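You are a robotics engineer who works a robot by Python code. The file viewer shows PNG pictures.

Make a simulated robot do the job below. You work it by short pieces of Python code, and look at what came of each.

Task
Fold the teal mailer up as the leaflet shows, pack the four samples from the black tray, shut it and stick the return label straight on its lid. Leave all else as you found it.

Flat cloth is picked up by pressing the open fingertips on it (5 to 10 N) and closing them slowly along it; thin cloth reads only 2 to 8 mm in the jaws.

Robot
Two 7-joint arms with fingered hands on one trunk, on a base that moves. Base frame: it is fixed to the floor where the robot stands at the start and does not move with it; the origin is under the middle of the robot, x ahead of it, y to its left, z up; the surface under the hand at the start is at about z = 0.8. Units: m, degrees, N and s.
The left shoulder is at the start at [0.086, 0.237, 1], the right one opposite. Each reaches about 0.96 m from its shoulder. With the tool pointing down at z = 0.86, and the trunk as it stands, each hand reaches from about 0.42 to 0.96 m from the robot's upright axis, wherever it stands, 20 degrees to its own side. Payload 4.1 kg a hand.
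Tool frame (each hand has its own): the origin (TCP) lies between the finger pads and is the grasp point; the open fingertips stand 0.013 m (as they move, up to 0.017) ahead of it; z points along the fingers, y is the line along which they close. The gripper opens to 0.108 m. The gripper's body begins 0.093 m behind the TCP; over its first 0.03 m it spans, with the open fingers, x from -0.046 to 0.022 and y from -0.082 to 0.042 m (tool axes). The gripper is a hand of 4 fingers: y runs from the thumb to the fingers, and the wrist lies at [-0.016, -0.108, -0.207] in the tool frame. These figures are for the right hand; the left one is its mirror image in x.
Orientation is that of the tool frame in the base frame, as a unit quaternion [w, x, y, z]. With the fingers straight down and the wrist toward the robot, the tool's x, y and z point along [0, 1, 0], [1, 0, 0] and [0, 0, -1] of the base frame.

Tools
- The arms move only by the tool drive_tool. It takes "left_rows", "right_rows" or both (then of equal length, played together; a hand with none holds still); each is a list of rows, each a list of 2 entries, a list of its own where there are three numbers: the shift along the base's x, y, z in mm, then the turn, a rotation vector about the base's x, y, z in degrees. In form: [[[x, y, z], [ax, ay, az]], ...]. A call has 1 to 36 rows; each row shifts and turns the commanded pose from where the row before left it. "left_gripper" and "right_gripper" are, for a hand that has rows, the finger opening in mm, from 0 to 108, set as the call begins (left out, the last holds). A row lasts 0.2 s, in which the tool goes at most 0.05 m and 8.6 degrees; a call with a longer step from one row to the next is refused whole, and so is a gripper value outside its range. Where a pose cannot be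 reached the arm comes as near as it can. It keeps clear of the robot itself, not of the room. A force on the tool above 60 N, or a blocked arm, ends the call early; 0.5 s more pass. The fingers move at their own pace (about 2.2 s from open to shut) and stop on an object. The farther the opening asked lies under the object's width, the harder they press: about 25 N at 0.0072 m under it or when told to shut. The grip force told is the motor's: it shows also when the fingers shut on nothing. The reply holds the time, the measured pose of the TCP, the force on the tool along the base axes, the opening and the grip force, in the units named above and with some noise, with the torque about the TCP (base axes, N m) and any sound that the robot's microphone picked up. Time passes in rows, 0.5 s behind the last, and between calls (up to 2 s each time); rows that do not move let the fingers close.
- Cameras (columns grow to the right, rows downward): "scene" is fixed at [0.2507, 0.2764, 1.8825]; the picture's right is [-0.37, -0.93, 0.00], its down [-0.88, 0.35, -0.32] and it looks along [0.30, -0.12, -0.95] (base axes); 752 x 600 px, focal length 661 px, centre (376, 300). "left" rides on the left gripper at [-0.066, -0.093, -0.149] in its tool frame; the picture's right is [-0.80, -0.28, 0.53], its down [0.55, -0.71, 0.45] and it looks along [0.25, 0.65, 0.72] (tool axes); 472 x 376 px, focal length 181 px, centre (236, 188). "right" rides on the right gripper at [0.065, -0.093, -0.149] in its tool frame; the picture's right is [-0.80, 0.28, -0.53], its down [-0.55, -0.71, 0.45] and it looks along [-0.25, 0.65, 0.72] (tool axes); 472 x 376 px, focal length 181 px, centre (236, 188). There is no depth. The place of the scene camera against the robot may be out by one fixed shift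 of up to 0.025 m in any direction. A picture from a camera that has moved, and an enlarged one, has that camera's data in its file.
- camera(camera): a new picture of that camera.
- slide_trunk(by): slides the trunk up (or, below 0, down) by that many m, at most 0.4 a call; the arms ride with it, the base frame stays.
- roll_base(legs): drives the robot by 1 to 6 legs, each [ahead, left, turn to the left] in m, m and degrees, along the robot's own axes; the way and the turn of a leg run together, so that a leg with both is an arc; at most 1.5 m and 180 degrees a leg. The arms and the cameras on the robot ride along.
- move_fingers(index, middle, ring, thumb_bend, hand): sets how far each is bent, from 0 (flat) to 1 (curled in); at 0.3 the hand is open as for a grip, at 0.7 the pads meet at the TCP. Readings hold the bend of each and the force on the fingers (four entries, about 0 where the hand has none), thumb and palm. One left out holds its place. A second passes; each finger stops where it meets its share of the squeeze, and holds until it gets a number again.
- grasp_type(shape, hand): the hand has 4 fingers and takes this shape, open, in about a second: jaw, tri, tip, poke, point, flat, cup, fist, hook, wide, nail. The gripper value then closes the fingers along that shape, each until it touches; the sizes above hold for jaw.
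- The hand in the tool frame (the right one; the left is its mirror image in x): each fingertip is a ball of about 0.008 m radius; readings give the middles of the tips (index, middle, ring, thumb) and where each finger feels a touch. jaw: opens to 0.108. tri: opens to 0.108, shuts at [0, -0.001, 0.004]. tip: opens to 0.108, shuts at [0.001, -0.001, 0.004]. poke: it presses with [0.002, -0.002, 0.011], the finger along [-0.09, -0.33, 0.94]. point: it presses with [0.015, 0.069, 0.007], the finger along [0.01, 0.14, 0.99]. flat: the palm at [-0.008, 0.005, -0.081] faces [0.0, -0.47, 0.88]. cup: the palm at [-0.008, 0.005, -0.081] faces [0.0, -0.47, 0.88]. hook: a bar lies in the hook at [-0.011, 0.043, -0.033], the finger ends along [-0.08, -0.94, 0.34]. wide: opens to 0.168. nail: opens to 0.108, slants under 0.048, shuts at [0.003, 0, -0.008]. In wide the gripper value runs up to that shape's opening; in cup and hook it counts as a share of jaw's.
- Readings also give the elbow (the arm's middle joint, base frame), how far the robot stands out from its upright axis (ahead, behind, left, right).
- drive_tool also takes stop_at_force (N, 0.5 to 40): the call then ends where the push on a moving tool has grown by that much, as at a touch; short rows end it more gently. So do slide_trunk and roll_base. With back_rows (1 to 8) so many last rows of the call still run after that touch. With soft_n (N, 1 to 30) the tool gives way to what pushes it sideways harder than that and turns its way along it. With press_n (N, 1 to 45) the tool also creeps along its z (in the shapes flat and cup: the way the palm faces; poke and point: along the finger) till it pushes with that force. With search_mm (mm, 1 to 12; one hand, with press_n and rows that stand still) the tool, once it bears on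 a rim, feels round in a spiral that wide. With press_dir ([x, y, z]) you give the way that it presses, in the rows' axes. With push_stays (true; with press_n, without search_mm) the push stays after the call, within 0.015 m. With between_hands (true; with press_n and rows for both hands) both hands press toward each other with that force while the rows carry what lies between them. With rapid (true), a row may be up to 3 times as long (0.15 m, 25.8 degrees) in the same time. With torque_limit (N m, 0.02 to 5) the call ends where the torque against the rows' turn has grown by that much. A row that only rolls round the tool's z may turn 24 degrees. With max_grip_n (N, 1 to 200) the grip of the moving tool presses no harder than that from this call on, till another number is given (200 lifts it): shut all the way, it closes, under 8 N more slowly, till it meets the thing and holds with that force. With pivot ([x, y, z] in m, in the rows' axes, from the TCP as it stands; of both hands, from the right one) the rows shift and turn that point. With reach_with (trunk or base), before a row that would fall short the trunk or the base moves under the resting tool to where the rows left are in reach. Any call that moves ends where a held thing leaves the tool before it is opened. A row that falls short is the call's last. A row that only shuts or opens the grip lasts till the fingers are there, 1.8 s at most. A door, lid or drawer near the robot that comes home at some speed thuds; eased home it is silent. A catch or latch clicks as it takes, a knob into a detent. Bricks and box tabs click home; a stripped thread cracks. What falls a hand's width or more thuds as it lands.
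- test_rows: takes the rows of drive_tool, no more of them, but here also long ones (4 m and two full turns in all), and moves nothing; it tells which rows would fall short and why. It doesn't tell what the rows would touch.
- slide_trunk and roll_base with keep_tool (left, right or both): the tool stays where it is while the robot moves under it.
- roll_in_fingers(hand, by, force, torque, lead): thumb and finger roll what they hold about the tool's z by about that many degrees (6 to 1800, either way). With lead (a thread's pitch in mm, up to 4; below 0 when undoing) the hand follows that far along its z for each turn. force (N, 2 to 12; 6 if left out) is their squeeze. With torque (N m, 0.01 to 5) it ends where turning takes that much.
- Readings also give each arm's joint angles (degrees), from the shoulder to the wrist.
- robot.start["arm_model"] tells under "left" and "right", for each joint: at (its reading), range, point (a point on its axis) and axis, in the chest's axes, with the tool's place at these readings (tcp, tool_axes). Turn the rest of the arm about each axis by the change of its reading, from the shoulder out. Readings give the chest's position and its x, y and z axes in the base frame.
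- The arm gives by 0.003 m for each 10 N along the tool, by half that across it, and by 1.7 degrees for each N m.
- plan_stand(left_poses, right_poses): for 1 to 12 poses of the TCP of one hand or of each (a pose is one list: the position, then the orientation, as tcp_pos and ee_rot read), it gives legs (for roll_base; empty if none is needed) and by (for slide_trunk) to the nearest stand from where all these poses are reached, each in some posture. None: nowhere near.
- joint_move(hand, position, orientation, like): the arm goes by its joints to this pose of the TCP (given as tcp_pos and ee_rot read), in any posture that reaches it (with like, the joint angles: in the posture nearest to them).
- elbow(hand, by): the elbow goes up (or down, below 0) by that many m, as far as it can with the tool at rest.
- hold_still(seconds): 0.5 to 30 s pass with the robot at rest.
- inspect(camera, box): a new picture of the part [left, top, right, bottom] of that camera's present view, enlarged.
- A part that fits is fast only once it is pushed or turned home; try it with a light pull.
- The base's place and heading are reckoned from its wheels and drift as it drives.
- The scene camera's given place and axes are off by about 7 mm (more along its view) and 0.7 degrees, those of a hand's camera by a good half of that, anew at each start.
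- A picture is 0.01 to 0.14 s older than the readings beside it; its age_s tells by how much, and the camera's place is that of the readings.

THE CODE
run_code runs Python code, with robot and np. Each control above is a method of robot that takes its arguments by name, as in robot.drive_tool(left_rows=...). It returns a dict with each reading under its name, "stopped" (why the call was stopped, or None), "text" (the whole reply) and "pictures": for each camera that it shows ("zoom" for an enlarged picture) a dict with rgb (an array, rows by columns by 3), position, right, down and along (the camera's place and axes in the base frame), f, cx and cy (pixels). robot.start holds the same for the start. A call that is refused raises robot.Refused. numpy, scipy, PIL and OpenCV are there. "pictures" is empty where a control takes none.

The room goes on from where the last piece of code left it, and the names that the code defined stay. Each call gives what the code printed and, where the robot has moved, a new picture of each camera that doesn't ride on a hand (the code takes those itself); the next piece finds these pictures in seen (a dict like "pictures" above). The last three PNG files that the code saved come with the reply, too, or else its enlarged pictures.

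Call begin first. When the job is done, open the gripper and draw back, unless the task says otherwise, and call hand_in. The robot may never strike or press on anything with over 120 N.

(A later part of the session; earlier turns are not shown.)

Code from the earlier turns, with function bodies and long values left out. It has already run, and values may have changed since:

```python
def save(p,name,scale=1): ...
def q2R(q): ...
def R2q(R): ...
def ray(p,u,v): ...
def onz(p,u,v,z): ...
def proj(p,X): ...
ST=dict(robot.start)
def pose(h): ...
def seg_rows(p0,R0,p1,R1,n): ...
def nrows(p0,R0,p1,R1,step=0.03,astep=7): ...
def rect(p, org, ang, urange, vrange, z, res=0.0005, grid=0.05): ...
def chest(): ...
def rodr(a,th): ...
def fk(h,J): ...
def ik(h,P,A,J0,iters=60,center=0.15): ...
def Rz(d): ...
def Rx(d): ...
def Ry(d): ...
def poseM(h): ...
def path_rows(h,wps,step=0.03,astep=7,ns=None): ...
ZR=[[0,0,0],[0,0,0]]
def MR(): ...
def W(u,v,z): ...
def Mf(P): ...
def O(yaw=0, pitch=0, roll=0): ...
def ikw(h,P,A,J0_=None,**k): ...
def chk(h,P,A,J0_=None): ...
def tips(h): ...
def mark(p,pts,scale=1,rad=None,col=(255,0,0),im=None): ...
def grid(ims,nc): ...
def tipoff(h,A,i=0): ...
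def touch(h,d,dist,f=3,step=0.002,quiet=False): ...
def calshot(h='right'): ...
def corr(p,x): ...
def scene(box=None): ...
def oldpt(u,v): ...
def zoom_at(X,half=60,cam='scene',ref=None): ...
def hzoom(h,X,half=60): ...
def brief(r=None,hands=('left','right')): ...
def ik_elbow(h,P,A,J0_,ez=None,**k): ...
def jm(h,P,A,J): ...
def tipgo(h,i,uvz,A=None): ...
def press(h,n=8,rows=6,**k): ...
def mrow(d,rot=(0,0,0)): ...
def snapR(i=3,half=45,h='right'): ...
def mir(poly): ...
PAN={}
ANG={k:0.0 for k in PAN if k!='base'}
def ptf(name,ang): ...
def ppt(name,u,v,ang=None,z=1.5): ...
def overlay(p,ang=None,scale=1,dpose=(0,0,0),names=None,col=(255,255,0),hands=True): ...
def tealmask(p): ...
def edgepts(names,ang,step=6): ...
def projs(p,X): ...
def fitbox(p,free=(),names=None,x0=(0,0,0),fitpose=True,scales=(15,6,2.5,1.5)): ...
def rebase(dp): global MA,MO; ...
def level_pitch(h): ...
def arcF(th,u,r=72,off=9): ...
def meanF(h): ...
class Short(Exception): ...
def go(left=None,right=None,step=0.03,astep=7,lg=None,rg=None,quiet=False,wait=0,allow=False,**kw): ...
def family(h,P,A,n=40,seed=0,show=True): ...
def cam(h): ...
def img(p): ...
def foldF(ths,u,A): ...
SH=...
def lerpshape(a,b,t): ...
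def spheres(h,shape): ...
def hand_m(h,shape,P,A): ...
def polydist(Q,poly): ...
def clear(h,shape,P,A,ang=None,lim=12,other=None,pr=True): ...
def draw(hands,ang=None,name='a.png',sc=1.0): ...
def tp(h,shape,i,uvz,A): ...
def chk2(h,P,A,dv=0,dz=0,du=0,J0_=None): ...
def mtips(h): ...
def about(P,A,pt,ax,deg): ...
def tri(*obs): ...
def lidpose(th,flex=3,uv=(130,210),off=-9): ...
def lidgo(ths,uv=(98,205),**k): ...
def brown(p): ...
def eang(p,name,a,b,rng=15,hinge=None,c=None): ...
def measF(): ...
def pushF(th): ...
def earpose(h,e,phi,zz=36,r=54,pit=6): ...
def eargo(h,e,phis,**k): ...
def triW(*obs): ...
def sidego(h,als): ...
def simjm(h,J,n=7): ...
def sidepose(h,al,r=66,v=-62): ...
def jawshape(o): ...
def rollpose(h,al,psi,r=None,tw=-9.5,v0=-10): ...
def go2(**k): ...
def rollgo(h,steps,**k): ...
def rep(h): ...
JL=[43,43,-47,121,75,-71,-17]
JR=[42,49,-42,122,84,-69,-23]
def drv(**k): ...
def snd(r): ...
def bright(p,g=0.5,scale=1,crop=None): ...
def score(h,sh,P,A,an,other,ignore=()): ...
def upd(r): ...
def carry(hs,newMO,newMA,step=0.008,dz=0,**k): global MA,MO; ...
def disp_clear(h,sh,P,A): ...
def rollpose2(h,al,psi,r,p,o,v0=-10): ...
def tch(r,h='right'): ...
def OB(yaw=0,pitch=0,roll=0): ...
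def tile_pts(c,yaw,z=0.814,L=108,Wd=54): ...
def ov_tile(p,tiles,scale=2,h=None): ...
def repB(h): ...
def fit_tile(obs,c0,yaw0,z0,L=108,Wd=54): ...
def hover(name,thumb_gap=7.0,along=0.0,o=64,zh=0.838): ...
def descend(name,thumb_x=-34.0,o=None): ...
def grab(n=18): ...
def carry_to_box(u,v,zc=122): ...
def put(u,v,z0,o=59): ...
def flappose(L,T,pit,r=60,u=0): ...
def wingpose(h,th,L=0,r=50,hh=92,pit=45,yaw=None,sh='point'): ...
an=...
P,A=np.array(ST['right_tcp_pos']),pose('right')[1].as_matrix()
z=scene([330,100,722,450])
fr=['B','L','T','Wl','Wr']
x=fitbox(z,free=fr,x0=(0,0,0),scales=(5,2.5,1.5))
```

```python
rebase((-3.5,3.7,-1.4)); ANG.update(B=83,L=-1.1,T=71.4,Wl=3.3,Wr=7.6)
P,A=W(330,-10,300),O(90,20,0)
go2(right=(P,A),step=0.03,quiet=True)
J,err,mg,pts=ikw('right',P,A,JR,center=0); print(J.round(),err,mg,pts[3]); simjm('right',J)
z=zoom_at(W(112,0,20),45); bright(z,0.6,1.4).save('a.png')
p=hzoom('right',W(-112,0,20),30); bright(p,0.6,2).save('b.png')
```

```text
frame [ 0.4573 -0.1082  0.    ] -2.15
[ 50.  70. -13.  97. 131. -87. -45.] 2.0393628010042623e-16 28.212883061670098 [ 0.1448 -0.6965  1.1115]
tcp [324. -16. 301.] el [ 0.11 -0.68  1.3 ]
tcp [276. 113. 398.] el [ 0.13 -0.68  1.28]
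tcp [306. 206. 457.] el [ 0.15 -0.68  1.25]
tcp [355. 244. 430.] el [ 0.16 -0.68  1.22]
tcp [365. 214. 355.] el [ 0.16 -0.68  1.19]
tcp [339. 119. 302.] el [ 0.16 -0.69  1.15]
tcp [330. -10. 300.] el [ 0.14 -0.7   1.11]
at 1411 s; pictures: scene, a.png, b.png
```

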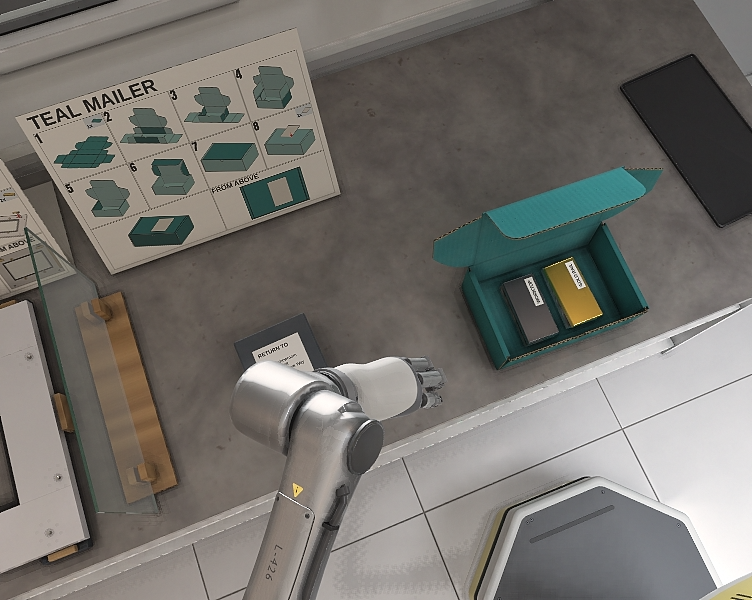

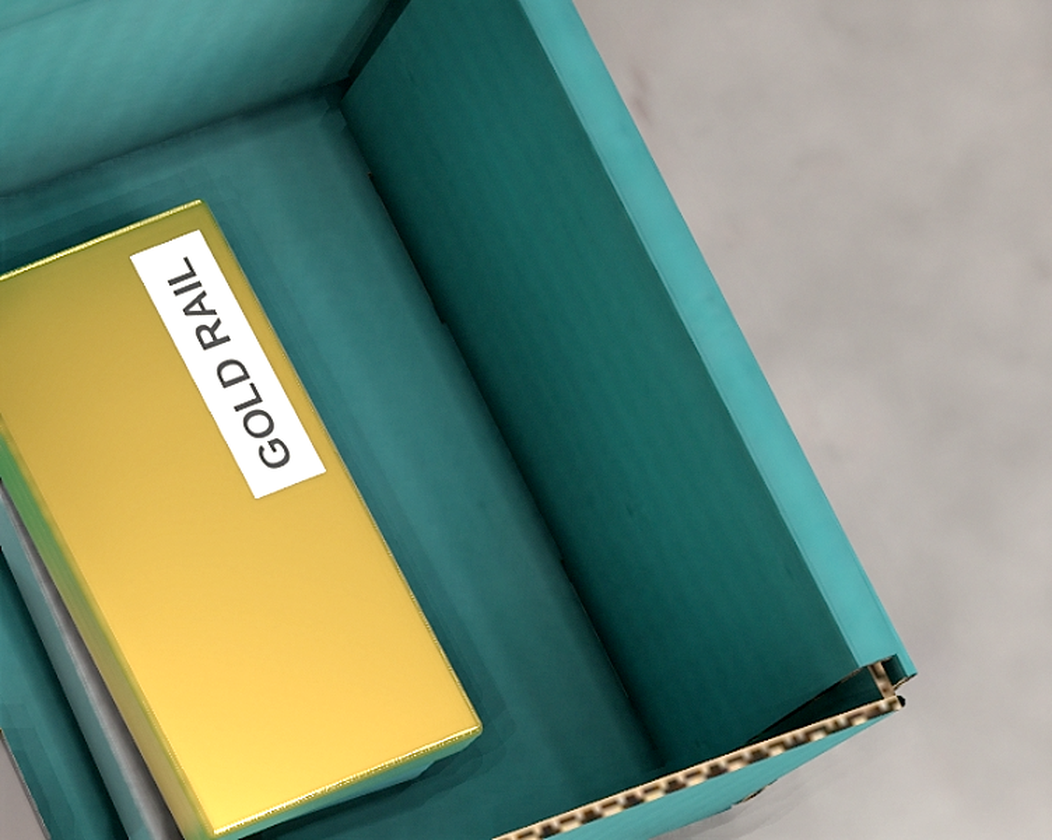

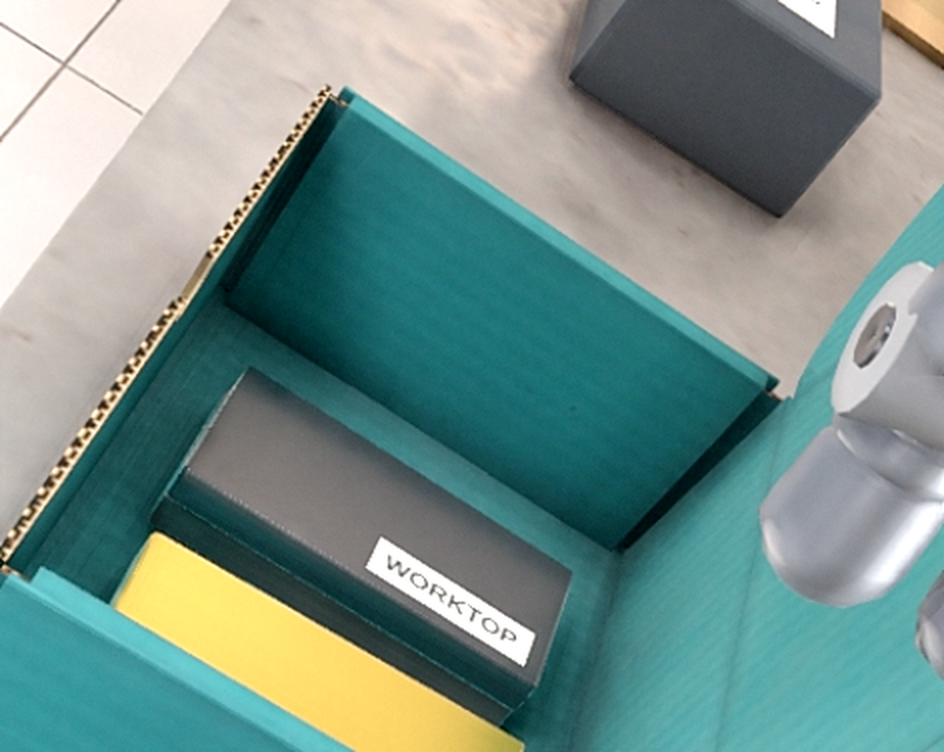

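```python
jm('right',P,A,J)
ANG.update(B=86,L=-4.5)
HL=(W(-3,-22,38),O(-90,0,18))
for L in (-4.5,12):
    clear('left',jawshape(52),*HL,{'L':L,'Wr':125},lim=20)
for dx in (0,0.05):
    dd=np.array([dx,0,0]); print('base',dx); J=JR
    chk('left',HL[0]-dd,HL[1],JL)
    for th in (-8,30,60,90,128):
        T,an=wingpose('right',th,L=0,yaw=np.interp(th,[0,60,90,130],[98,95,85,62])); print('wing',th,end=' '); J=chk('right',T[0]-dd,T[1],J)
for th in (-8,30,60,90,110,128):
    T,an=wingpose('right',th,L=0,yaw=np.interp(th,[0,60,90,130],[98,95,85,62])); print(th,Mf(T[0]).round(),end=' '); clear('right','point',*T,an,lim=14,other=('left',jawshape(52),*HL))
```

```text
R tcp [330.5 -10.6 299.6] F [ 0.3  0.1 -0.1] op 0.045 g 0.0 ff [0.1, 0.0, 0.0, 0.1, 0.1, 0.0] J [49, 70, -12, 98, 130, -87, -43] el [ 0.15 -0.7   1.11]
left {'F:i': 18}
left {'F:i': 18, 'T:wrist': 11}
base 0
left J [ 52  47 -60 123  60 -57 -15] err 0.0000 margin 21 elbow [0.25 0.32 1.  ] wrist [-117.  -71.  241.]
wing -8 right J [ 55  32  -9  50 118 -97 -76] err 0.0000 margin 18 elbow [ 0.27 -0.52  1.  ] wrist [427. 174. 189.]
wing 30 right J [ 46  35  -7  67 119 -92 -69] err 0.0000 margin 23 elbow [ 0.23 -0.55  0.96] wrist [429. 134. 192.]
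wing 60 right J [ 41  35  -6  78 118 -87 -64] err 0.0000 margin 28 elbow [ 0.21 -0.55  0.93] wrist [415. 105. 193.]
wing 90 right J [ 32  33  -3  96 109 -75 -53] err 0.0000 margin 40 elbow [ 0.17 -0.56  0.89] wrist [397.  46. 194.]
wing 128 right J [ 21  36 -12 119  81 -47 -27] err 0.0000 margin 25 elbow [ 0.1  -0.58  0.86] wrist [347. -53. 194.]
base 0.05
left J [ 50  49 -62 132  53 -58  -8] err 0.0000 margin 12 elbow [0.23 0.33 1.  ] wrist [-115. -121.  241.]
wing -8 right J [ 44  36  -7  70 121 -92 -68] err 0.0000 margin 23 elbow [ 0.22 -0.55  0.95] wrist [429. 124. 189.]
wing 30 right J [ 37  37  -5  83 121 -88 -63] err 0.0000 margin 27 elbow [ 0.19 -0.57  0.92] wrist [431.  84. 192.]
wing 60 right J [ 33  36  -4  91 119 -84 -59] err 0.0000 margin 31 elbow [ 0.17 -0.57  0.9 ] wrist [417.  55. 193.]
wing 90 right J [ 25  35  -2 107 110 -73 -49] err 0.0000 margin 37 elbow [ 0.12 -0.57  0.87] wrist [399.  -4. 194.]
wing 128 right J [ 15  38 -13 128  77 -46 -22] err 0.0000 margin 16 elbow [ 0.06 -0.59  0.85] wrist [ 349. -103.  194.]
-8 [204. 126. 123.] right {'Wr:itip': 0, 'Wr:i': -2, 'other:itip/r': 154}
30 [205.  92. 125.] right {'Wr:itip': 0, 'Wr:i': 2, 'other:itip/r': 133}
60 [190.  69. 127.] right {'Wr:itip': 0, 'Wr:i': 3, 'other:itip/r': 110}
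90 [169.  49. 127.] right {'Wr:itip': 0, 'Wr:i': 4, 'other:itip/r': 86}
110 [152.  39. 127.] right {'Wr:itip': 0, 'Wr:i': 4, 'other:itip/r': 73}
128 [137.  35. 127.] right {'Wr:itip': 0, 'Wr:i': 4, 'other:itip/r': 68}
at 1416 s; pictures: scene
```

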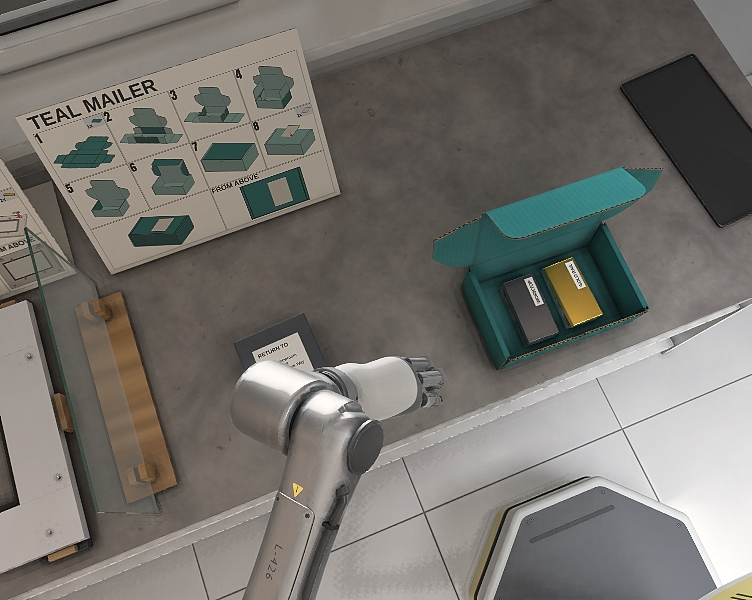

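```python
A=O(-90,0,16)
go2(left=[(W(-170,-40,190),O(-90,0,8)),(W(-3,-40,125),A),(W(-3,-20,52),A)],lg=52,step=0.025,quiet=True)
touch('left',[0,0,-1],0.03,f=4)
r=drv(left_rows=[ZR]*6,press_n=22,push_stays=True,press_dir=[0,0,-1]); brief(r,('left',)); print(mtips('left').tolist())
r=upd(robot.grasp_type(shape='point',hand='right')); print(ST['right_fingertips'])
def wp(h,th,L,r=50,hh=78):
    return wingpose(h,th,L=L,r=r,hh=hh,yaw=np.interp(th,[0,60,90,130],[98,95,85,62]))
T,an=wp('right',-5,-4.5); X=Mf(T[0]); print(X)
go2(right=[(W(X[0]+90,60,200),O(92,40,0)),(W(X[0]+70,X[1]+5,X[2]+10),T[1]),T],step=0.025,wait=1); print(mtips('right')[0])
z=scene([400,100,752,400]); overlay(z,{},1.4,names=['T','L','F','Wr']).save('b.png')
```

```text
STOPPED: stopped in row 8 (left hand): the force on the tool changed by as much as was asked; the commanded pose now li
L tcp [ -4.4 -20.4  42.6] F [-0.4 -0.2  1.3] op 0.0524 g 0.0 ff [0.9, 0.2, 0.1, 0.0, 0.0, 0.0] J [49, 43, -53, 122, 62, -64, -18] el [0.24 0.31 0.98]
L tcp [ -2.7 -21.7  41.9] F [-0.7 -0.5 17.7] op 0.0517 g 0.1 ff [23.2, 0.0, 0.0, 0.1, 0.0, 0.1] J [48, 43, -53, 122, 62, -62, -18] el [0.24 0.31 0.97]
[[28.8, -28.8, 36.5], [31.1, -11.8, 41.1], [31.3, 4.4, 50.9], [-36.8, -17.7, 37.9]]
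[[0.0152, 0.0687, -0.0012], [-0.01, -0.008, -0.0594], [-0.0274, -0.0111, -0.0647], [0.0104, 0.0353, -0.029]]
[205.2533 128.5009 107.272 ]
R tcp [205.4 128.4 107.9] F [ 0.7 -0.8 -0.8] op 0.0001 g 0.1 ff [0.1, 0.1, 0.0, 0.1, 0.1, 0.0] J [55, 34, -15, 49, 122, -95, -79] el [ 0.27 -0.53  1.  ]
[159.6 107.  156.4]
at 1430 s; pictures: scene, b.png
```

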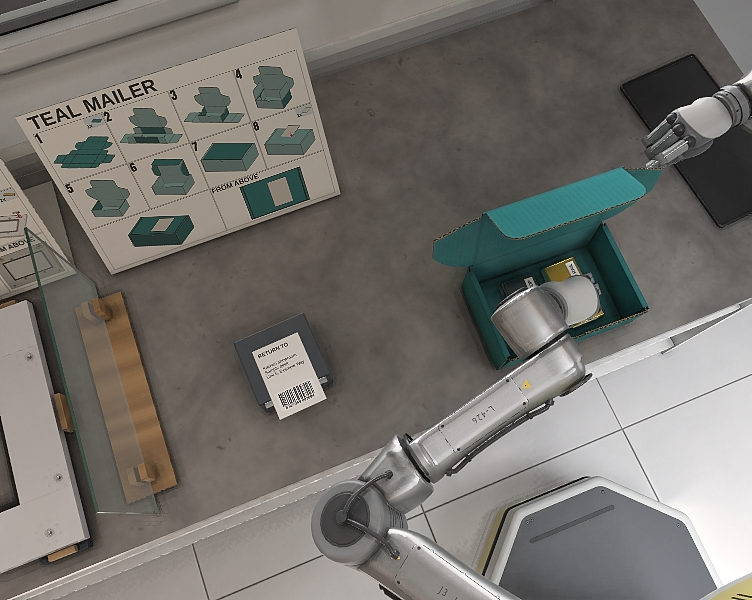

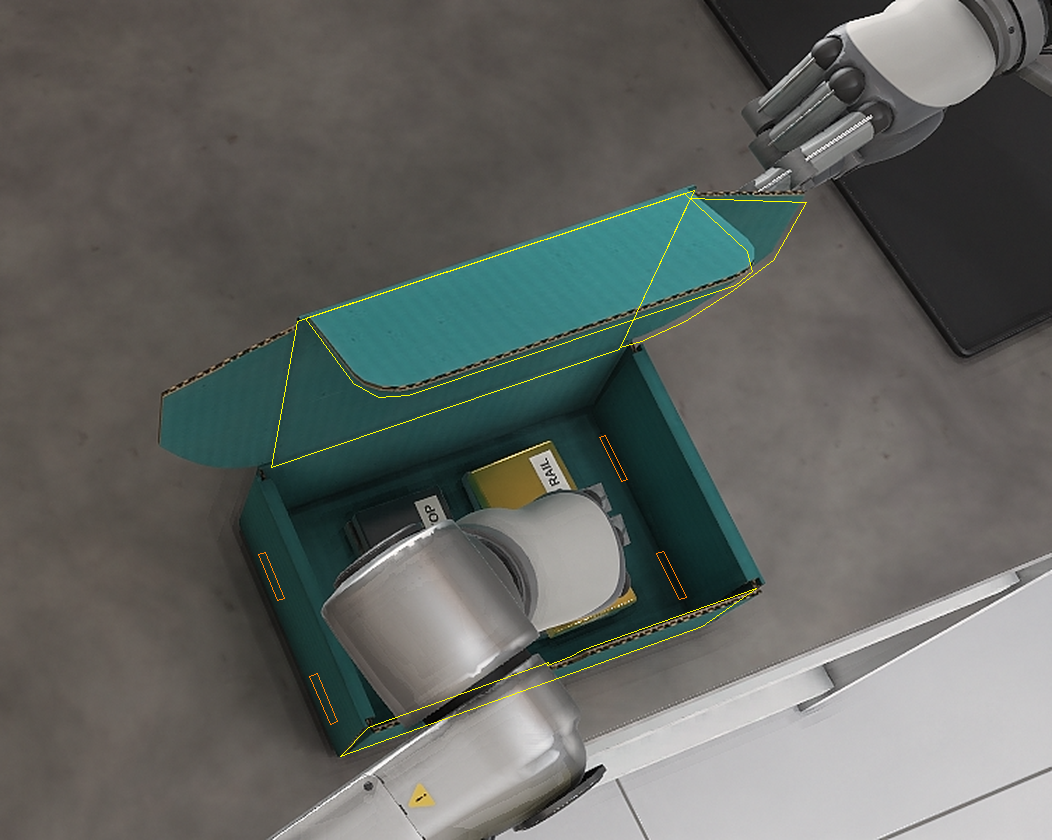

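```python
def wgo(h,steps,**k):
    for th,L in steps:
        T,an=wp(h,th,L,**k); go2(**{h:T},step=0.006,astep=3,wait=2,quiet=True,stop_at_force=None) if False else go2(**{h:T},step=0.006,astep=3,wait=2,quiet=True)
        print(th,L,mtips(h)[0],meanF(h).round(1),ST[h+'_finger forces'])
        if np.linalg.norm(meanF(h))>8: break
    return an
an=wgo('right',[(12,-2),(25,2),(40,4),(55,4),(68,3),(80,1)])
z=scene([400,100,752,400]); overlay(z,an,1.4,names=['T','L','F','Wr']).save('b.png')
save(hzoom('right',W(125,50,130),80),'a.png',1.7)
```

```text
12 -2 [160.4  90.7 158.5] [0.1 0.1 0.1] [0.1, 0.0, 0.0, 0.0, 0.1, 0.1]
25 2 [160.7  71.5 158.4] [0.3 1.4 0.2] [1.5, 0.0, 0.0, 0.0, 0.0, 0.0]
40 4 [155.   55.6 160. ] [ 1.   1.5 -0.1] [1.7, 0.0, 0.1, 0.0, 0.0, 0.1]
55 4 [148.   47.3 157.3] [3.  1.8 0.7] [3.5, 0.1, 0.1, 0.0, 0.1, 0.0]
68 3 [137.7  41.7 156.6] [ 3.4  1.5 -1. ] [3.6, 0.0, 0.0, 0.0, 0.0, 0.0]
80 1 [128.2  38.  159.4] [ 3.1  1.5 -0.7] [3.3, 0.1, 0.1, 0.1, 0.1, 0.0]
at 1440 s; pictures: scene, b.png, a.png
```

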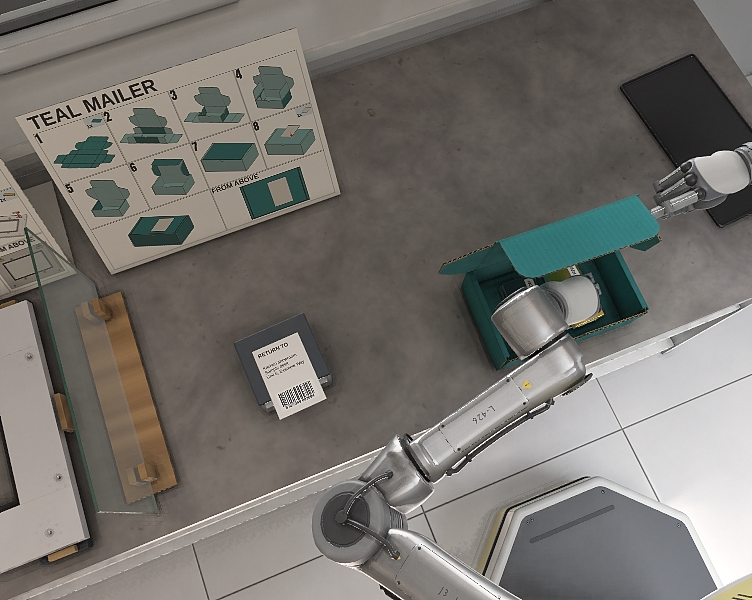

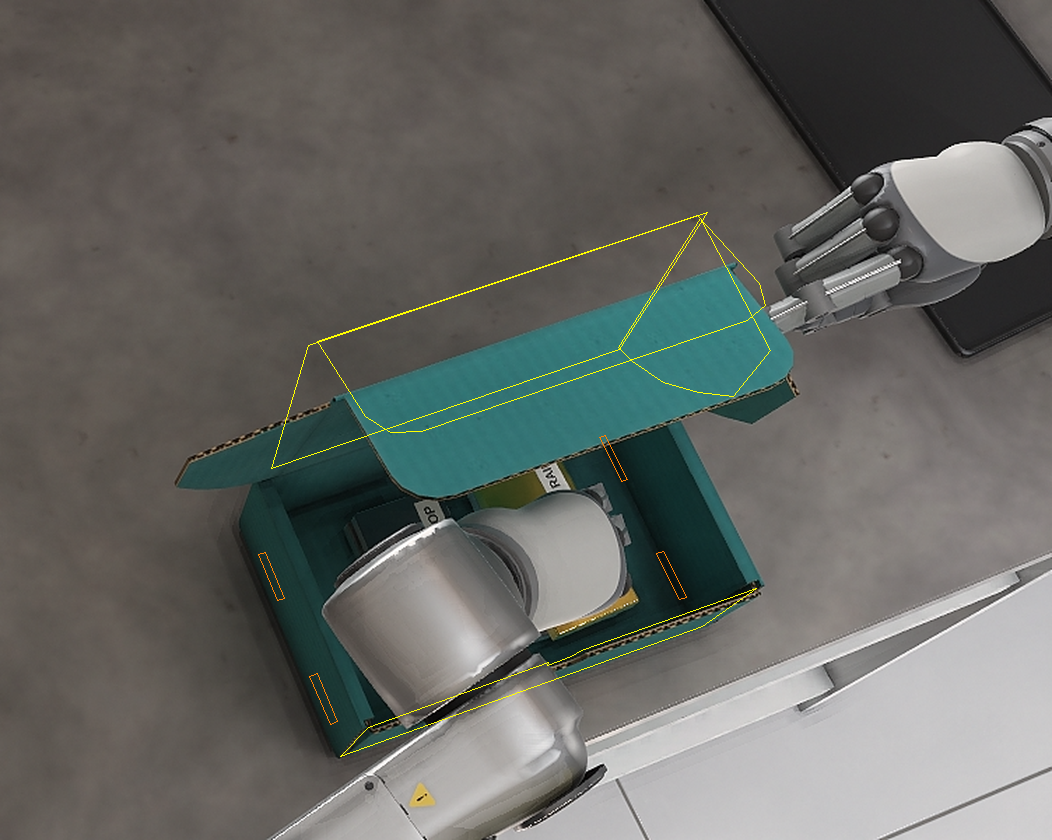

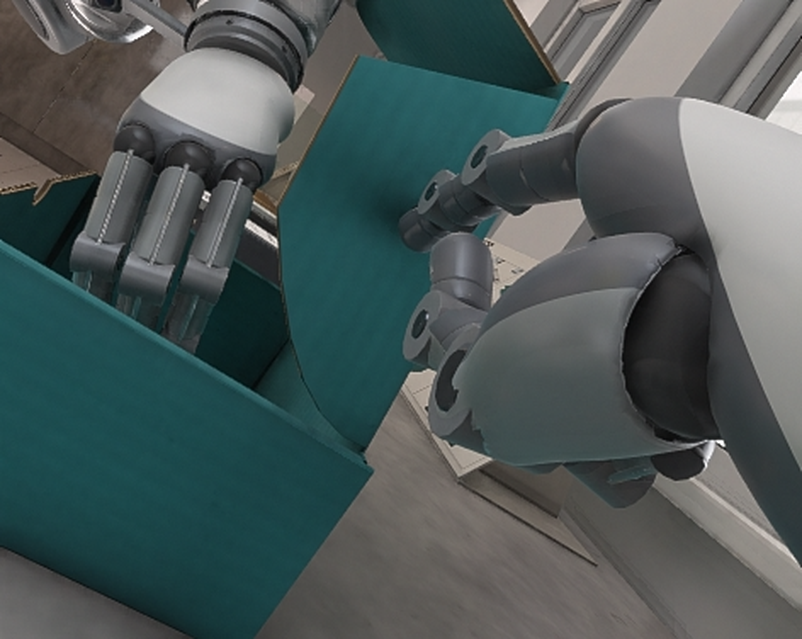

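```python
z=scene([330,100,722,450]); ANG.update(B=88,L=12,Wr=68)
fr=['B','L','T','Wr']
x=fitbox(z,free=fr,fitpose=False,names=['B','L','T','Wl','Wr'],scales=(5,2.5,1.5)); print(x.round(1))
an={**ANG,**dict(zip(fr,x[3:]))}
overlay(z,an,1.6,names=['base','F','B','L','T','Wl','Wr','Rl','Rr']).save('c.png')
p=hzoom('right',W(125,50,130),80); overlay(p,an,1.7,names=['Wr','Rr','T']).save('a.png')
def inpanel(n,X,an): R,t=ptf(n,an); return R.T@(np.array(X)-t)
print(inpanel('Wr',mtips('right')[0],an)-[110,157.5,0])
```

```text
[ 0.0000e+00 -2.0752e+10 -1.4966e+10  8.7800e+01  9.5000e+00  6.8200e+01  7.5500e+01]
[34.9508 81.6362 -8.2357]
at 1440 s; pictures: c.png, a.png
```

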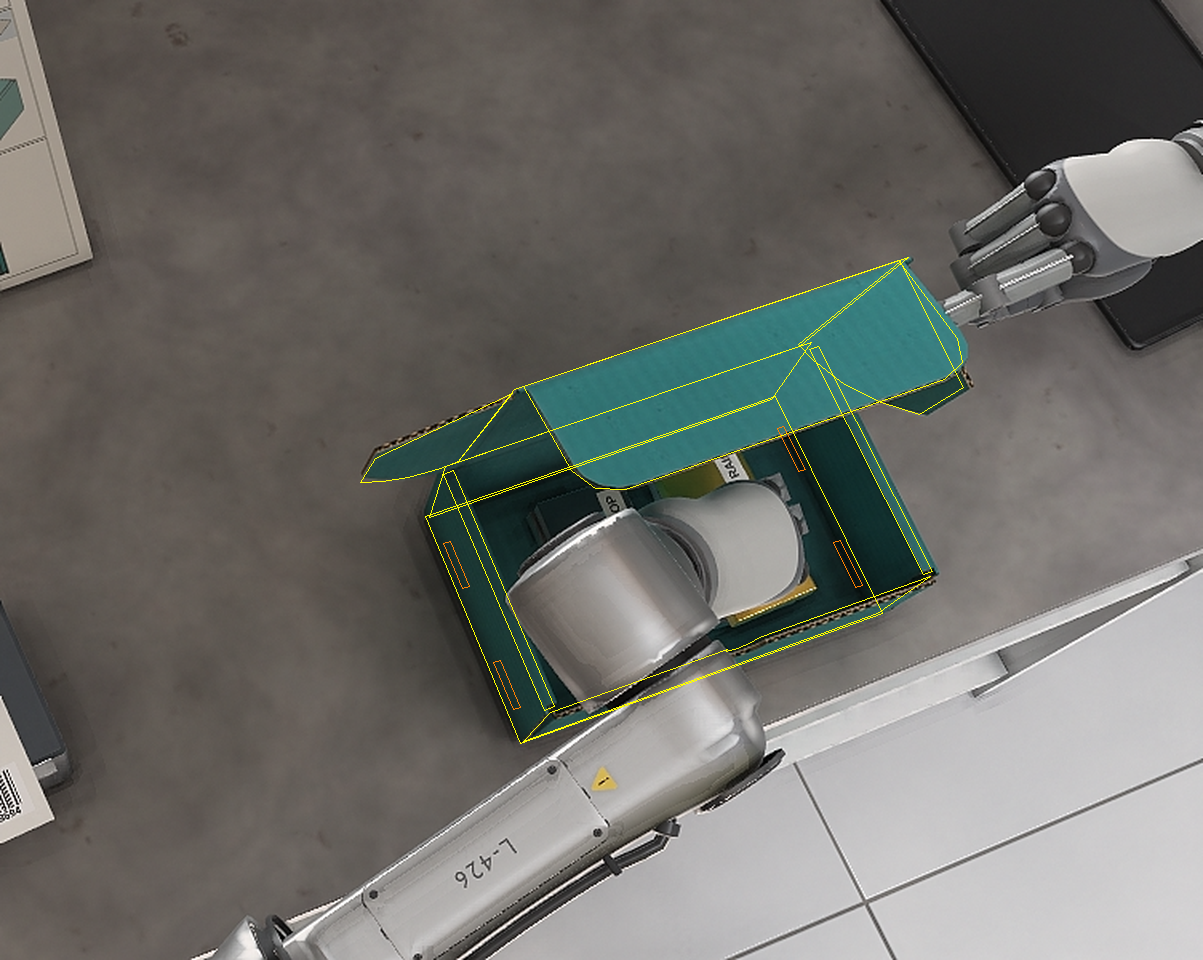

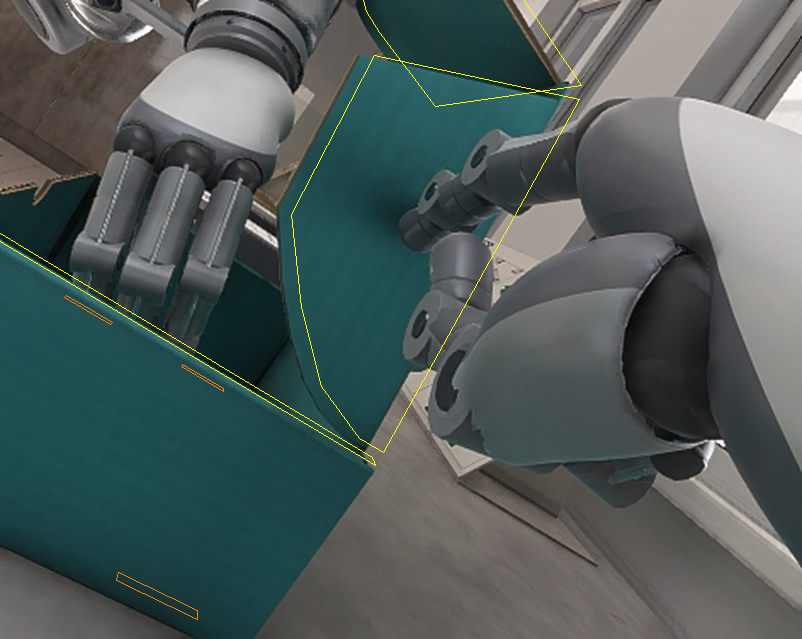

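```python
ANG.update(B=87.8,L=9.5,T=68.2,Wr=75.5)
for th,L,r_ in [(88,7,38),(100,5,42),(112,2,45),(122,0,46)]:
    an=wgo('right',[(th,L)],r=r_,hh=81)
z=scene([330,100,722,450]); ANG.update(L=0,Wr=122)
fr=['B','L','T']
x=fitbox(z,free=fr,fitpose=False,names=['B','L','T','Wl'],scales=(5,2.5,1.5)); print(x[3:].round(1))
an={**ANG,**dict(zip(fr,x[3:]))}
def wing_from_tip(h,an):
    s=1 if h=='right' else -1; X=inpanel('L',mtips(h)[0],an); a=s*X[0]-110; b=X[2]-1.5; rr=np.hypot(a,b)
    return round(np.degrees(np.arctan2(b,a))+np.degrees(np.arcsin(9/rr)),1),round(np.sqrt(rr**2-81),1)
print(wing_from_tip('right',an))
overlay(z,an,1.6,names=['B','L','T','Wl','Wr','Rl','Rr']).save('c.png')
p=hzoom('right',W(100,50,130),80); overlay(p,an,1.7,names=['Wr','Rr','T']).save('a.png')
```

```text
88 7 [120.1  37.2 158.4] [2.7 1.  0.1] [2.2, 0.0, 0.1, 0.0, 0.0, 0.0]
100 5 [113.2  32.4 158.8] [4.2 0.6 0.5] [3.2, 0.0, 0.0, 0.1, 0.1, 0.0]
112 2 [103.8  32.3 160.9] [ 3.5 -0.1 -0.4] [2.8, 0.1, 0.0, 0.0, 0.0, 0.0]
122 0 [ 93.2  38.1 162.7] [ 3.2 -0.6  0.2] [2.8, 0.0, 0.0, 0.1, 0.0, 0.0]
[ 94.5 -10.   71. ]
(np.float64(125.0), np.float64(42.1))
at 1446 s; pictures: scene, c.png, a.png
```

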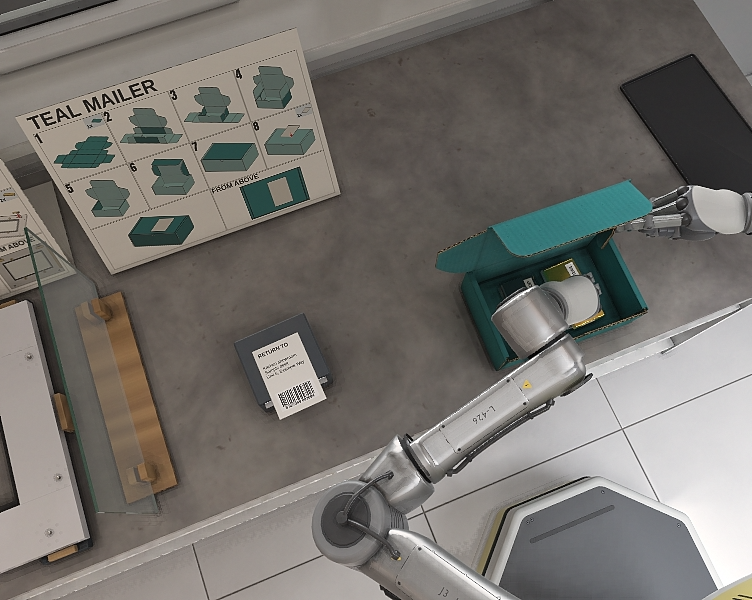

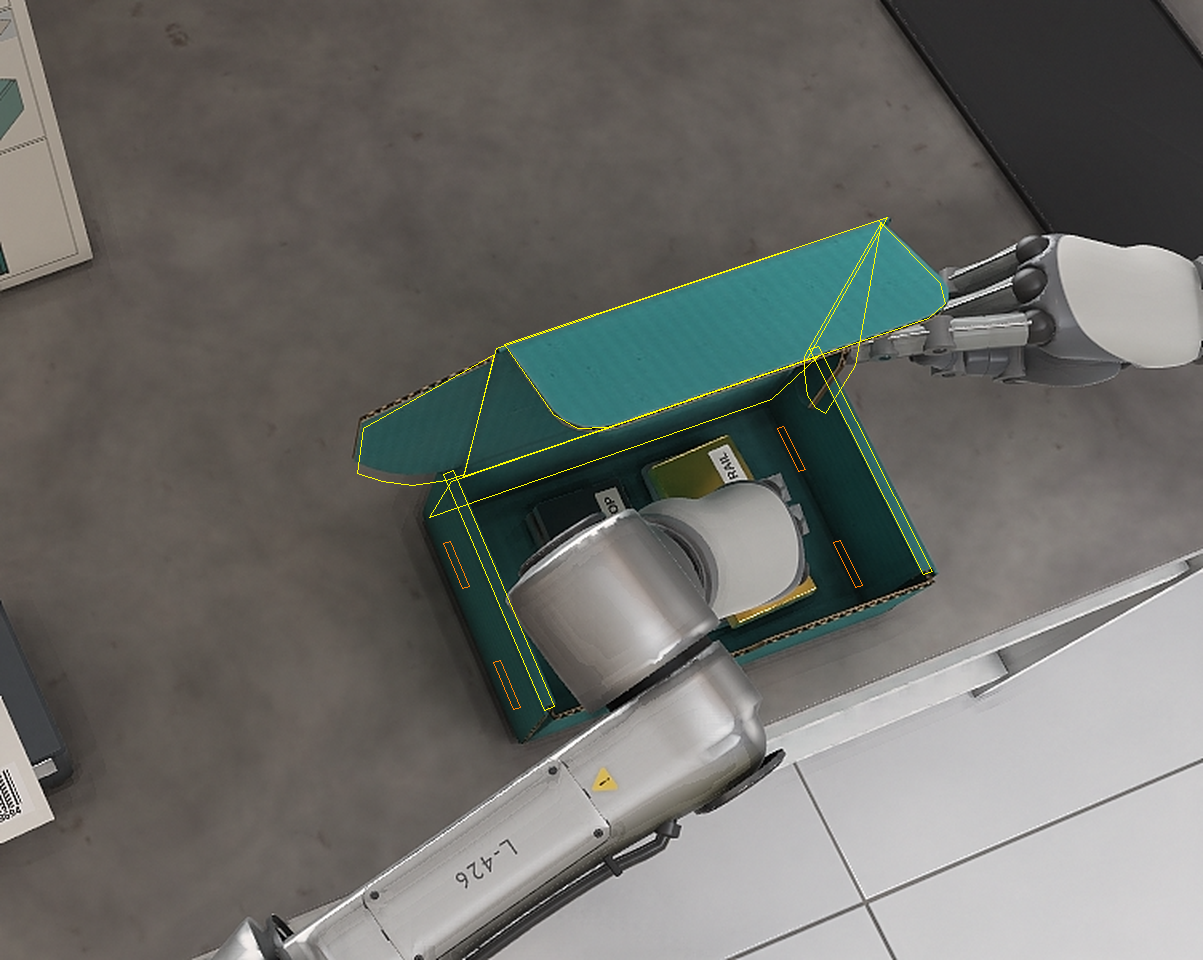

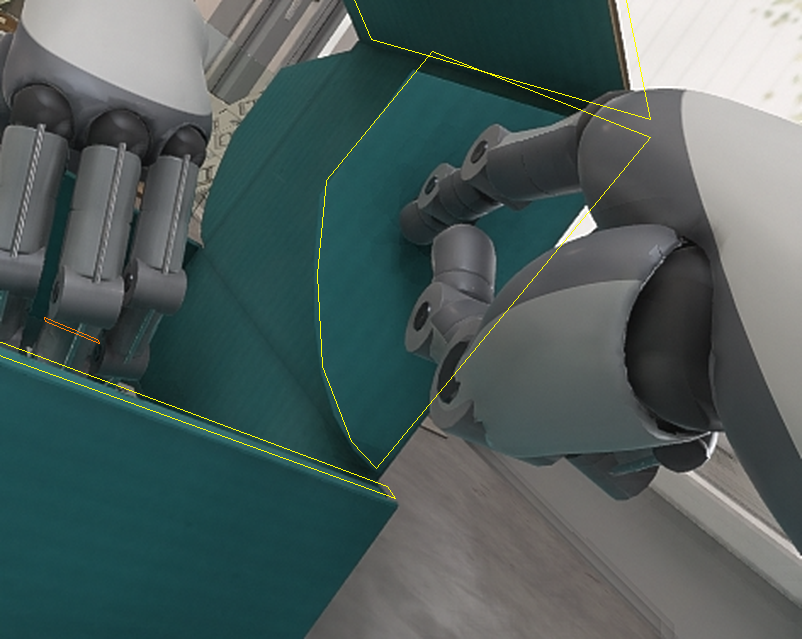

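```python
ANG.update(B=87.5,L=-2,T=70)
an=wgo('right',[(108,-2),(98,-2),(90,-2),(82,-2)],r=46,hh=81)
go2(right=(W(250,30,150),O(88,40,0)),step=0.02,quiet=True)
z=scene([330,100,722,450]); ANG.update(Wr=92)
fr=['L','T','Wr']
x=fitbox(z,free=fr,fitpose=False,names=['B','L','T','Wl','Wr'],scales=(5,2.5,1.5)); print(x[3:].round(1))
an={**ANG,**dict(zip(fr,x[3:]))}
z2=zoom_at(W(110,30,150),50); overlay(z2,an,1.4,names=['L','T','Wr','Rr']).save('c.png')
p=hzoom('left',W(110,30,150),80); overlay(p,an,1.7,names=['Wr','Rr','T']).save('a.png')
```

```text
108 -2 [105.7  40.7 163.2] [ 1.  -0.8  0.2] [1.1, 0.0, 0.0, 0.1, 0.0, 0.0]
98 -2 [112.3  39.  164.9] [-0.1 -0.4 -0.4] [0.7, 0.0, 0.1, 0.0, 0.0, 0.0]
90 -2 [119.1  43.1 164.2] [ 0.2  0.1 -0.1] [0.0, 0.0, 0.1, 0.0, 0.0, 0.1]
82 -2 [125.9  39.8 163.1] [-0.2  0.  -0.2] [0.0, 0.2, 0.1, 0.0, 0.0, 0.0]
[ 2.3 69.3 90.8]
at 1455 s; pictures: scene, c.png, a.png
```

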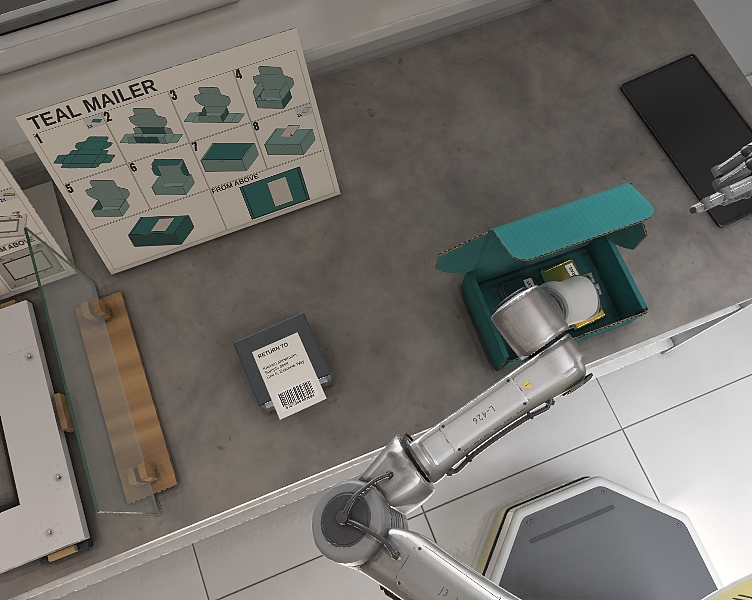

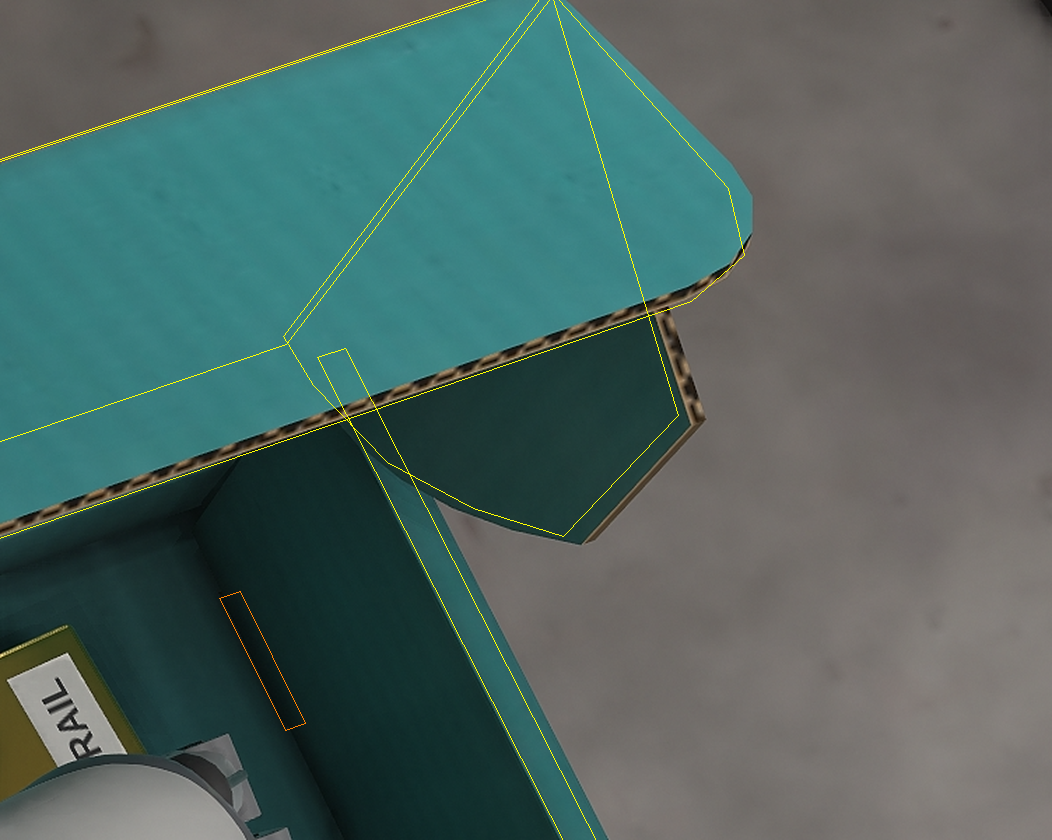

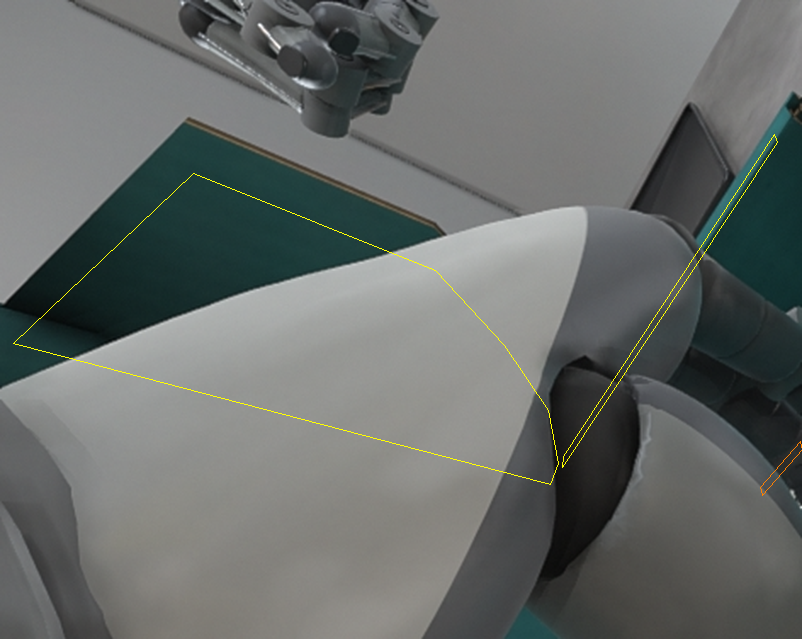

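```python
import inspect as _ins
print(ANG)
ANG['L']=2.3; ANG['T']=69.3
rep('left'); rep('right')
z=scene([330,100,722,450])
```

```text
{'F': 89, 'B': 87.5, 'L': -2, 'T': 70, 'EFr': np.float64(88.91251354511401), 'EBr': np.float64(92.69901349514905), 'Sr': 90, 'Rr': 88, 'Ir': 90, 'Wr': 92, 'EFl': 90, 'EBl': 90, 'Sl': 90, 'Rl': 90, 'Il': 90, 'Wl': 3.3}
o 50 tcp [ -2.5 -21.1  42. ] [ 31.3 -11.1  41.4] [-36.6 -17.1  37.9] [-0.3  0.4 23.1] 0.0 [22.9, 0.1, 0.0, 0.1, 0.0, 0.1] []
o 0 tcp [250.3  30.9 149.6] [295.6  40.5 191.8] [242.4  20.6 193.4] [-0.7  0.5  0.3] 0.2 [0.0, 0.0, 0.1, 0.0, 0.0, 0.0] []
at 1455 s; pictures: 1270_zoom.png
```

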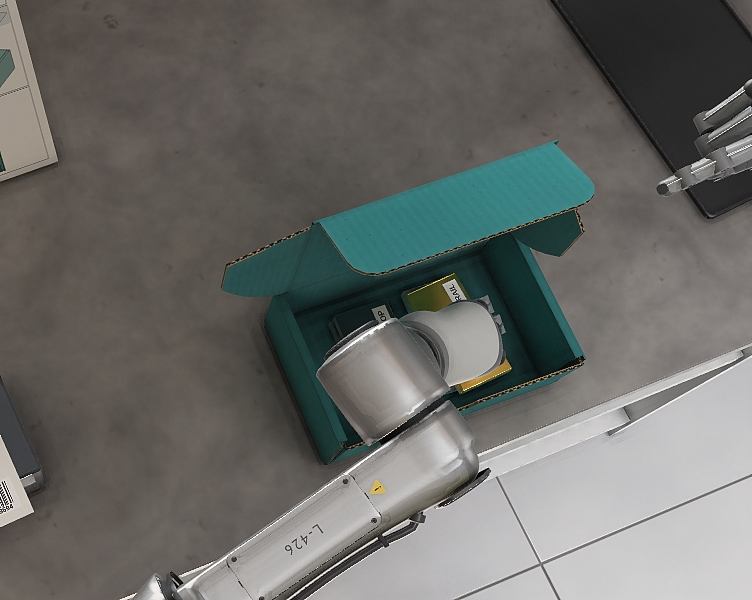

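```python
for k in ['base','F','B','L','T','Wr','Wl']: print(k,PAN[k])
print({k:np.shape(v) for k,v in SH.items()})
print(SH['point'])
```

```text
base (None, None, None, [(-120.5, -76.5), (120.5, -76.5), (120.5, 76.5), (-120.5, 76.5)])
F ('base', (0, -76.5), (-1, 0), [(-118, -76.5), (-118, -158), (-10, -158), (-8, -150), (0, -147), (8, -150), (10, -158), (118, -158), (118, -76.5)])
B ('base', (0, 76.5), (1, 0), [(-118, 76.5), (-118, 157.5), (118, 157.5), (118, 76.5)])
L ('B', (0, 157.5), (1, 0), [(-110, 157.5), (-110, 307.5), (110, 307.5), (110, 157.5)])
T ('L', (0, 307.5), (1, 0), [(-105, 307.5), (-105, 363), (-99, 377), (-86, 382.5), (86, 382.5), (99, 377), (105, 363), (105, 307.5)])
Wr ('L', (110, 0), (0, -1), [(110, 160), (122, 162), (145, 175), (165, 197), (182, 222), (182, 275), (110, 301)])
Wl ('L', (-110, 0), (0, 1), [(-110, 160), (-122, 162), (-145, 175), (-165, 197), (-182, 222), (-182, 275), (-110, 301)])
{'jaw': (), 'jaw0': (), 'nail': (), 'tip0': (), 'poke': (), 'point': (), 'flat': (), 'pt2': ()}
{'i': [(62, -51), (69, -23), (70, -1)], 'm': [(36, -38), (2, -38), (-9, -55)], 'r': [(34, -42), (2, -44), (-8, -59)], 't': [(-15, -60), (15, -38), (37, -29)], 'x': (15, -11, -26, 11)}
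at 1455 s; pictures: none, as the robot has not moved
```

```python
PR=(W(3,-22,42),O(90,0,-16))
clear('right',jawshape(52),*PR,lim=40); chk('right',*PR,JR)
for z_ in (70,110,150):
    clear('right',jawshape(52),W(3,-22-(z_-42)*0.28,z_),PR[1],lim=30)
    clear('left',jawshape(52),W(-3,-22-(z_-42)*0.28,z_),O(-90,0,16),lim=30)
for th,L in [(-5,2.3),(12,-2),(25,2),(40,4),(55,4),(68,3),(80,1)]:
    T,an=wp('left',th,L); print(th,Mf(T[0]).round(),disp_clear('left','point',*T)); clear('left','point',*T,ang=an,lim=10,other=('right',jawshape(52),*PR)); chk('left',*T,JL)
for th,L,r_ in [(88,7,38),(100,5,42),(112,2,45),(122,0,46)]:
    T,an=wp('left',th,L,r_,81); print(th,Mf(T[0]).round(),disp_clear('left','point',*T)); clear('left','point',*T,ang=an,lim=10,other=('right',jawshape(52),*PR)); chk('left',*T,JL)
```

```text
right {'base:itip': 25, 'base:m': 34, 'base:mtip': 30, 'base:ttip': 30, 'base:t': 35, 'base:i': 29, 'base:rtip': 39, 'F:itip': 39, 'F:t': 26, 'F:i': 21, 'T:wrist': 29, 'Wr:wrist': 24, 'table:itip': 28}
right J [ 58  40 -65 119  56 -58  -6] err 0.0000 margin 25 elbow [ 0.27 -0.54  1.01] wrist [117. -64. 246.]
right {'F:i': 22, 'T:wrist': 29}
left {'F:i': 22, 'T:wrist': 29}
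right {'F:itip': 27, 'F:i': 28}
left {'F:itip': 27, 'F:i': 28}
right {}
left {}
-5 [-205.  115.  110.] (36, 'camtip')
left {'Wl:itip': 0, 'Wl:i': 0, 'other:itip/r': 140}
left J [  63   33   -6   27  112 -110  -89] err 0.0000 margin 5 elbow [0.31 0.23 1.05] wrist [-428.  163.  177.]
12 [-207.  106.  110.] (36, 'camtip')
left {'Wl:itip': 0, 'Wl:i': 1, 'other:itip/r': 135}
left J [  57   35  -10   39  119 -106  -84] err 0.0000 margin 9 elbow [0.29 0.26 1.02] wrist [-431.  151.  177.]
25 [-206.   88.  110.] (36, 'wrist')
left {'Wl:itip': 0, 'Wl:i': 2, 'other:itip/r': 124}
left J [  51   37   -9   51  122 -101  -79] err 0.0000 margin 14 elbow [0.26 0.28 0.99] wrist [-430.  131.  177.]
40 [-201.   73.  110.] (34, 'wrist')
left {'Wl:itip': 0, 'Wl:i': 3, 'other:itip/r': 112}
left J [ 46  38  -8  60 123 -98 -75] err 0.0000 margin 17 elbow [0.24 0.3  0.97] wrist [-426.  113.  176.]
55 [-193.   62.  109.] (34, 'wrist')
left {'Wl:itip': 0, 'Wl:i': 3, 'other:itip/r': 101}
left J [ 43  38  -7  66 123 -96 -72] err 0.0000 margin 19 elbow [0.23 0.3  0.96] wrist [-418.   98.  176.]
68 [-185.   53.  110.] (35, 'wrist')
left {'Wl:itip': 0, 'Wl:i': 4, 'other:itip/r': 91}
left J [ 39  38  -5  74 121 -91 -68] err 0.0000 margin 24 elbow [0.21 0.31 0.94] wrist [-412.   79.  176.]
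80 [-177.   48.  111.] (37, 'wrist')
left {'Wl:itip': 0, 'Wl:i': 4, 'other:itip/r': 82}
left J [ 35  37  -2  81 118 -87 -64] err 0.0000 margin 28 elbow [0.19 0.31 0.92] wrist [-405.   57.  178.]
88 [-170.   47.  110.] (35, 'wrist')
left {'Wl:itip': 0, 'Wl:i': 4, 'other:itip/r': 77}
left J [ 33  36  -1  85 116 -84 -62] err 0.0000 margin 31 elbow [0.18 0.31 0.91] wrist [-398.   46.  177.]
100 [-162.   39.  111.] (37, 'wrist')
left {'Wl:itip': 0, 'Wl:i': 4, 'other:itip/r': 69}
left J [ 28  35   1  94 111 -77 -56] err 0.0000 margin 38 elbow [0.16 0.31 0.89] wrist [-389.   13.  178.]
112 [-153.   35.  114.] (41, 'wrist')
left {'Wl:itip': 0, 'Wl:i': 4, 'other:itip/r': 64}
left J [ 23  34   1 103 104 -69 -50] err 0.0000 margin 41 elbow [0.13 0.31 0.87] wrist [-374.  -18.  180.]
122 [-144.   34.  115.] (43, 'wrist')
left {'Wl:itip': 0, 'Wl:i': 4, 'other:itip/r': 61}
left J [ 21  35  -1 109  98 -61 -44] err 0.0000 margin 35 elbow [0.11 0.31 0.86] wrist [-359.  -41.  182.]
at 1455 s; pictures: none, as the robot has not moved
```

```python
AL=O(-90,0,16)
go2(left=[(W(-3,-24,52),AL),(W(-3,-42,110),AL),(W(-10,-60,150),AL)],step=0.012,quiet=True)
go2(left=[(W(-120,-60,170),O(-90,20,10)),(W(-235,0,170),O(-88,40,0))],step=0.025,quiet=True)
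rep('left'); print(ST['left_joint angles'],ST['left_elbow'])
upd(robot.grasp_type(shape='point',hand='left'))
upd(robot.grasp_type(shape='jaw',hand='right'))
z=scene([330,100,722,450])
```

```text
o 52 tcp [-233.5    1.3  168.6] [-205.2   11.6  186.8] [-257.2    3.2  143.5] [0.6 0.4 0.1] 0.1 [0.0, 0.0, 0.0, 0.1, 0.0, 0.1] []
[33.6, 58.2, -11.0, 92.5, 134.8, -77.5, -62.2] [0.1486, 0.4117, 1.0016]
at 1463 s; pictures: scene, 1275_zoom.png
```

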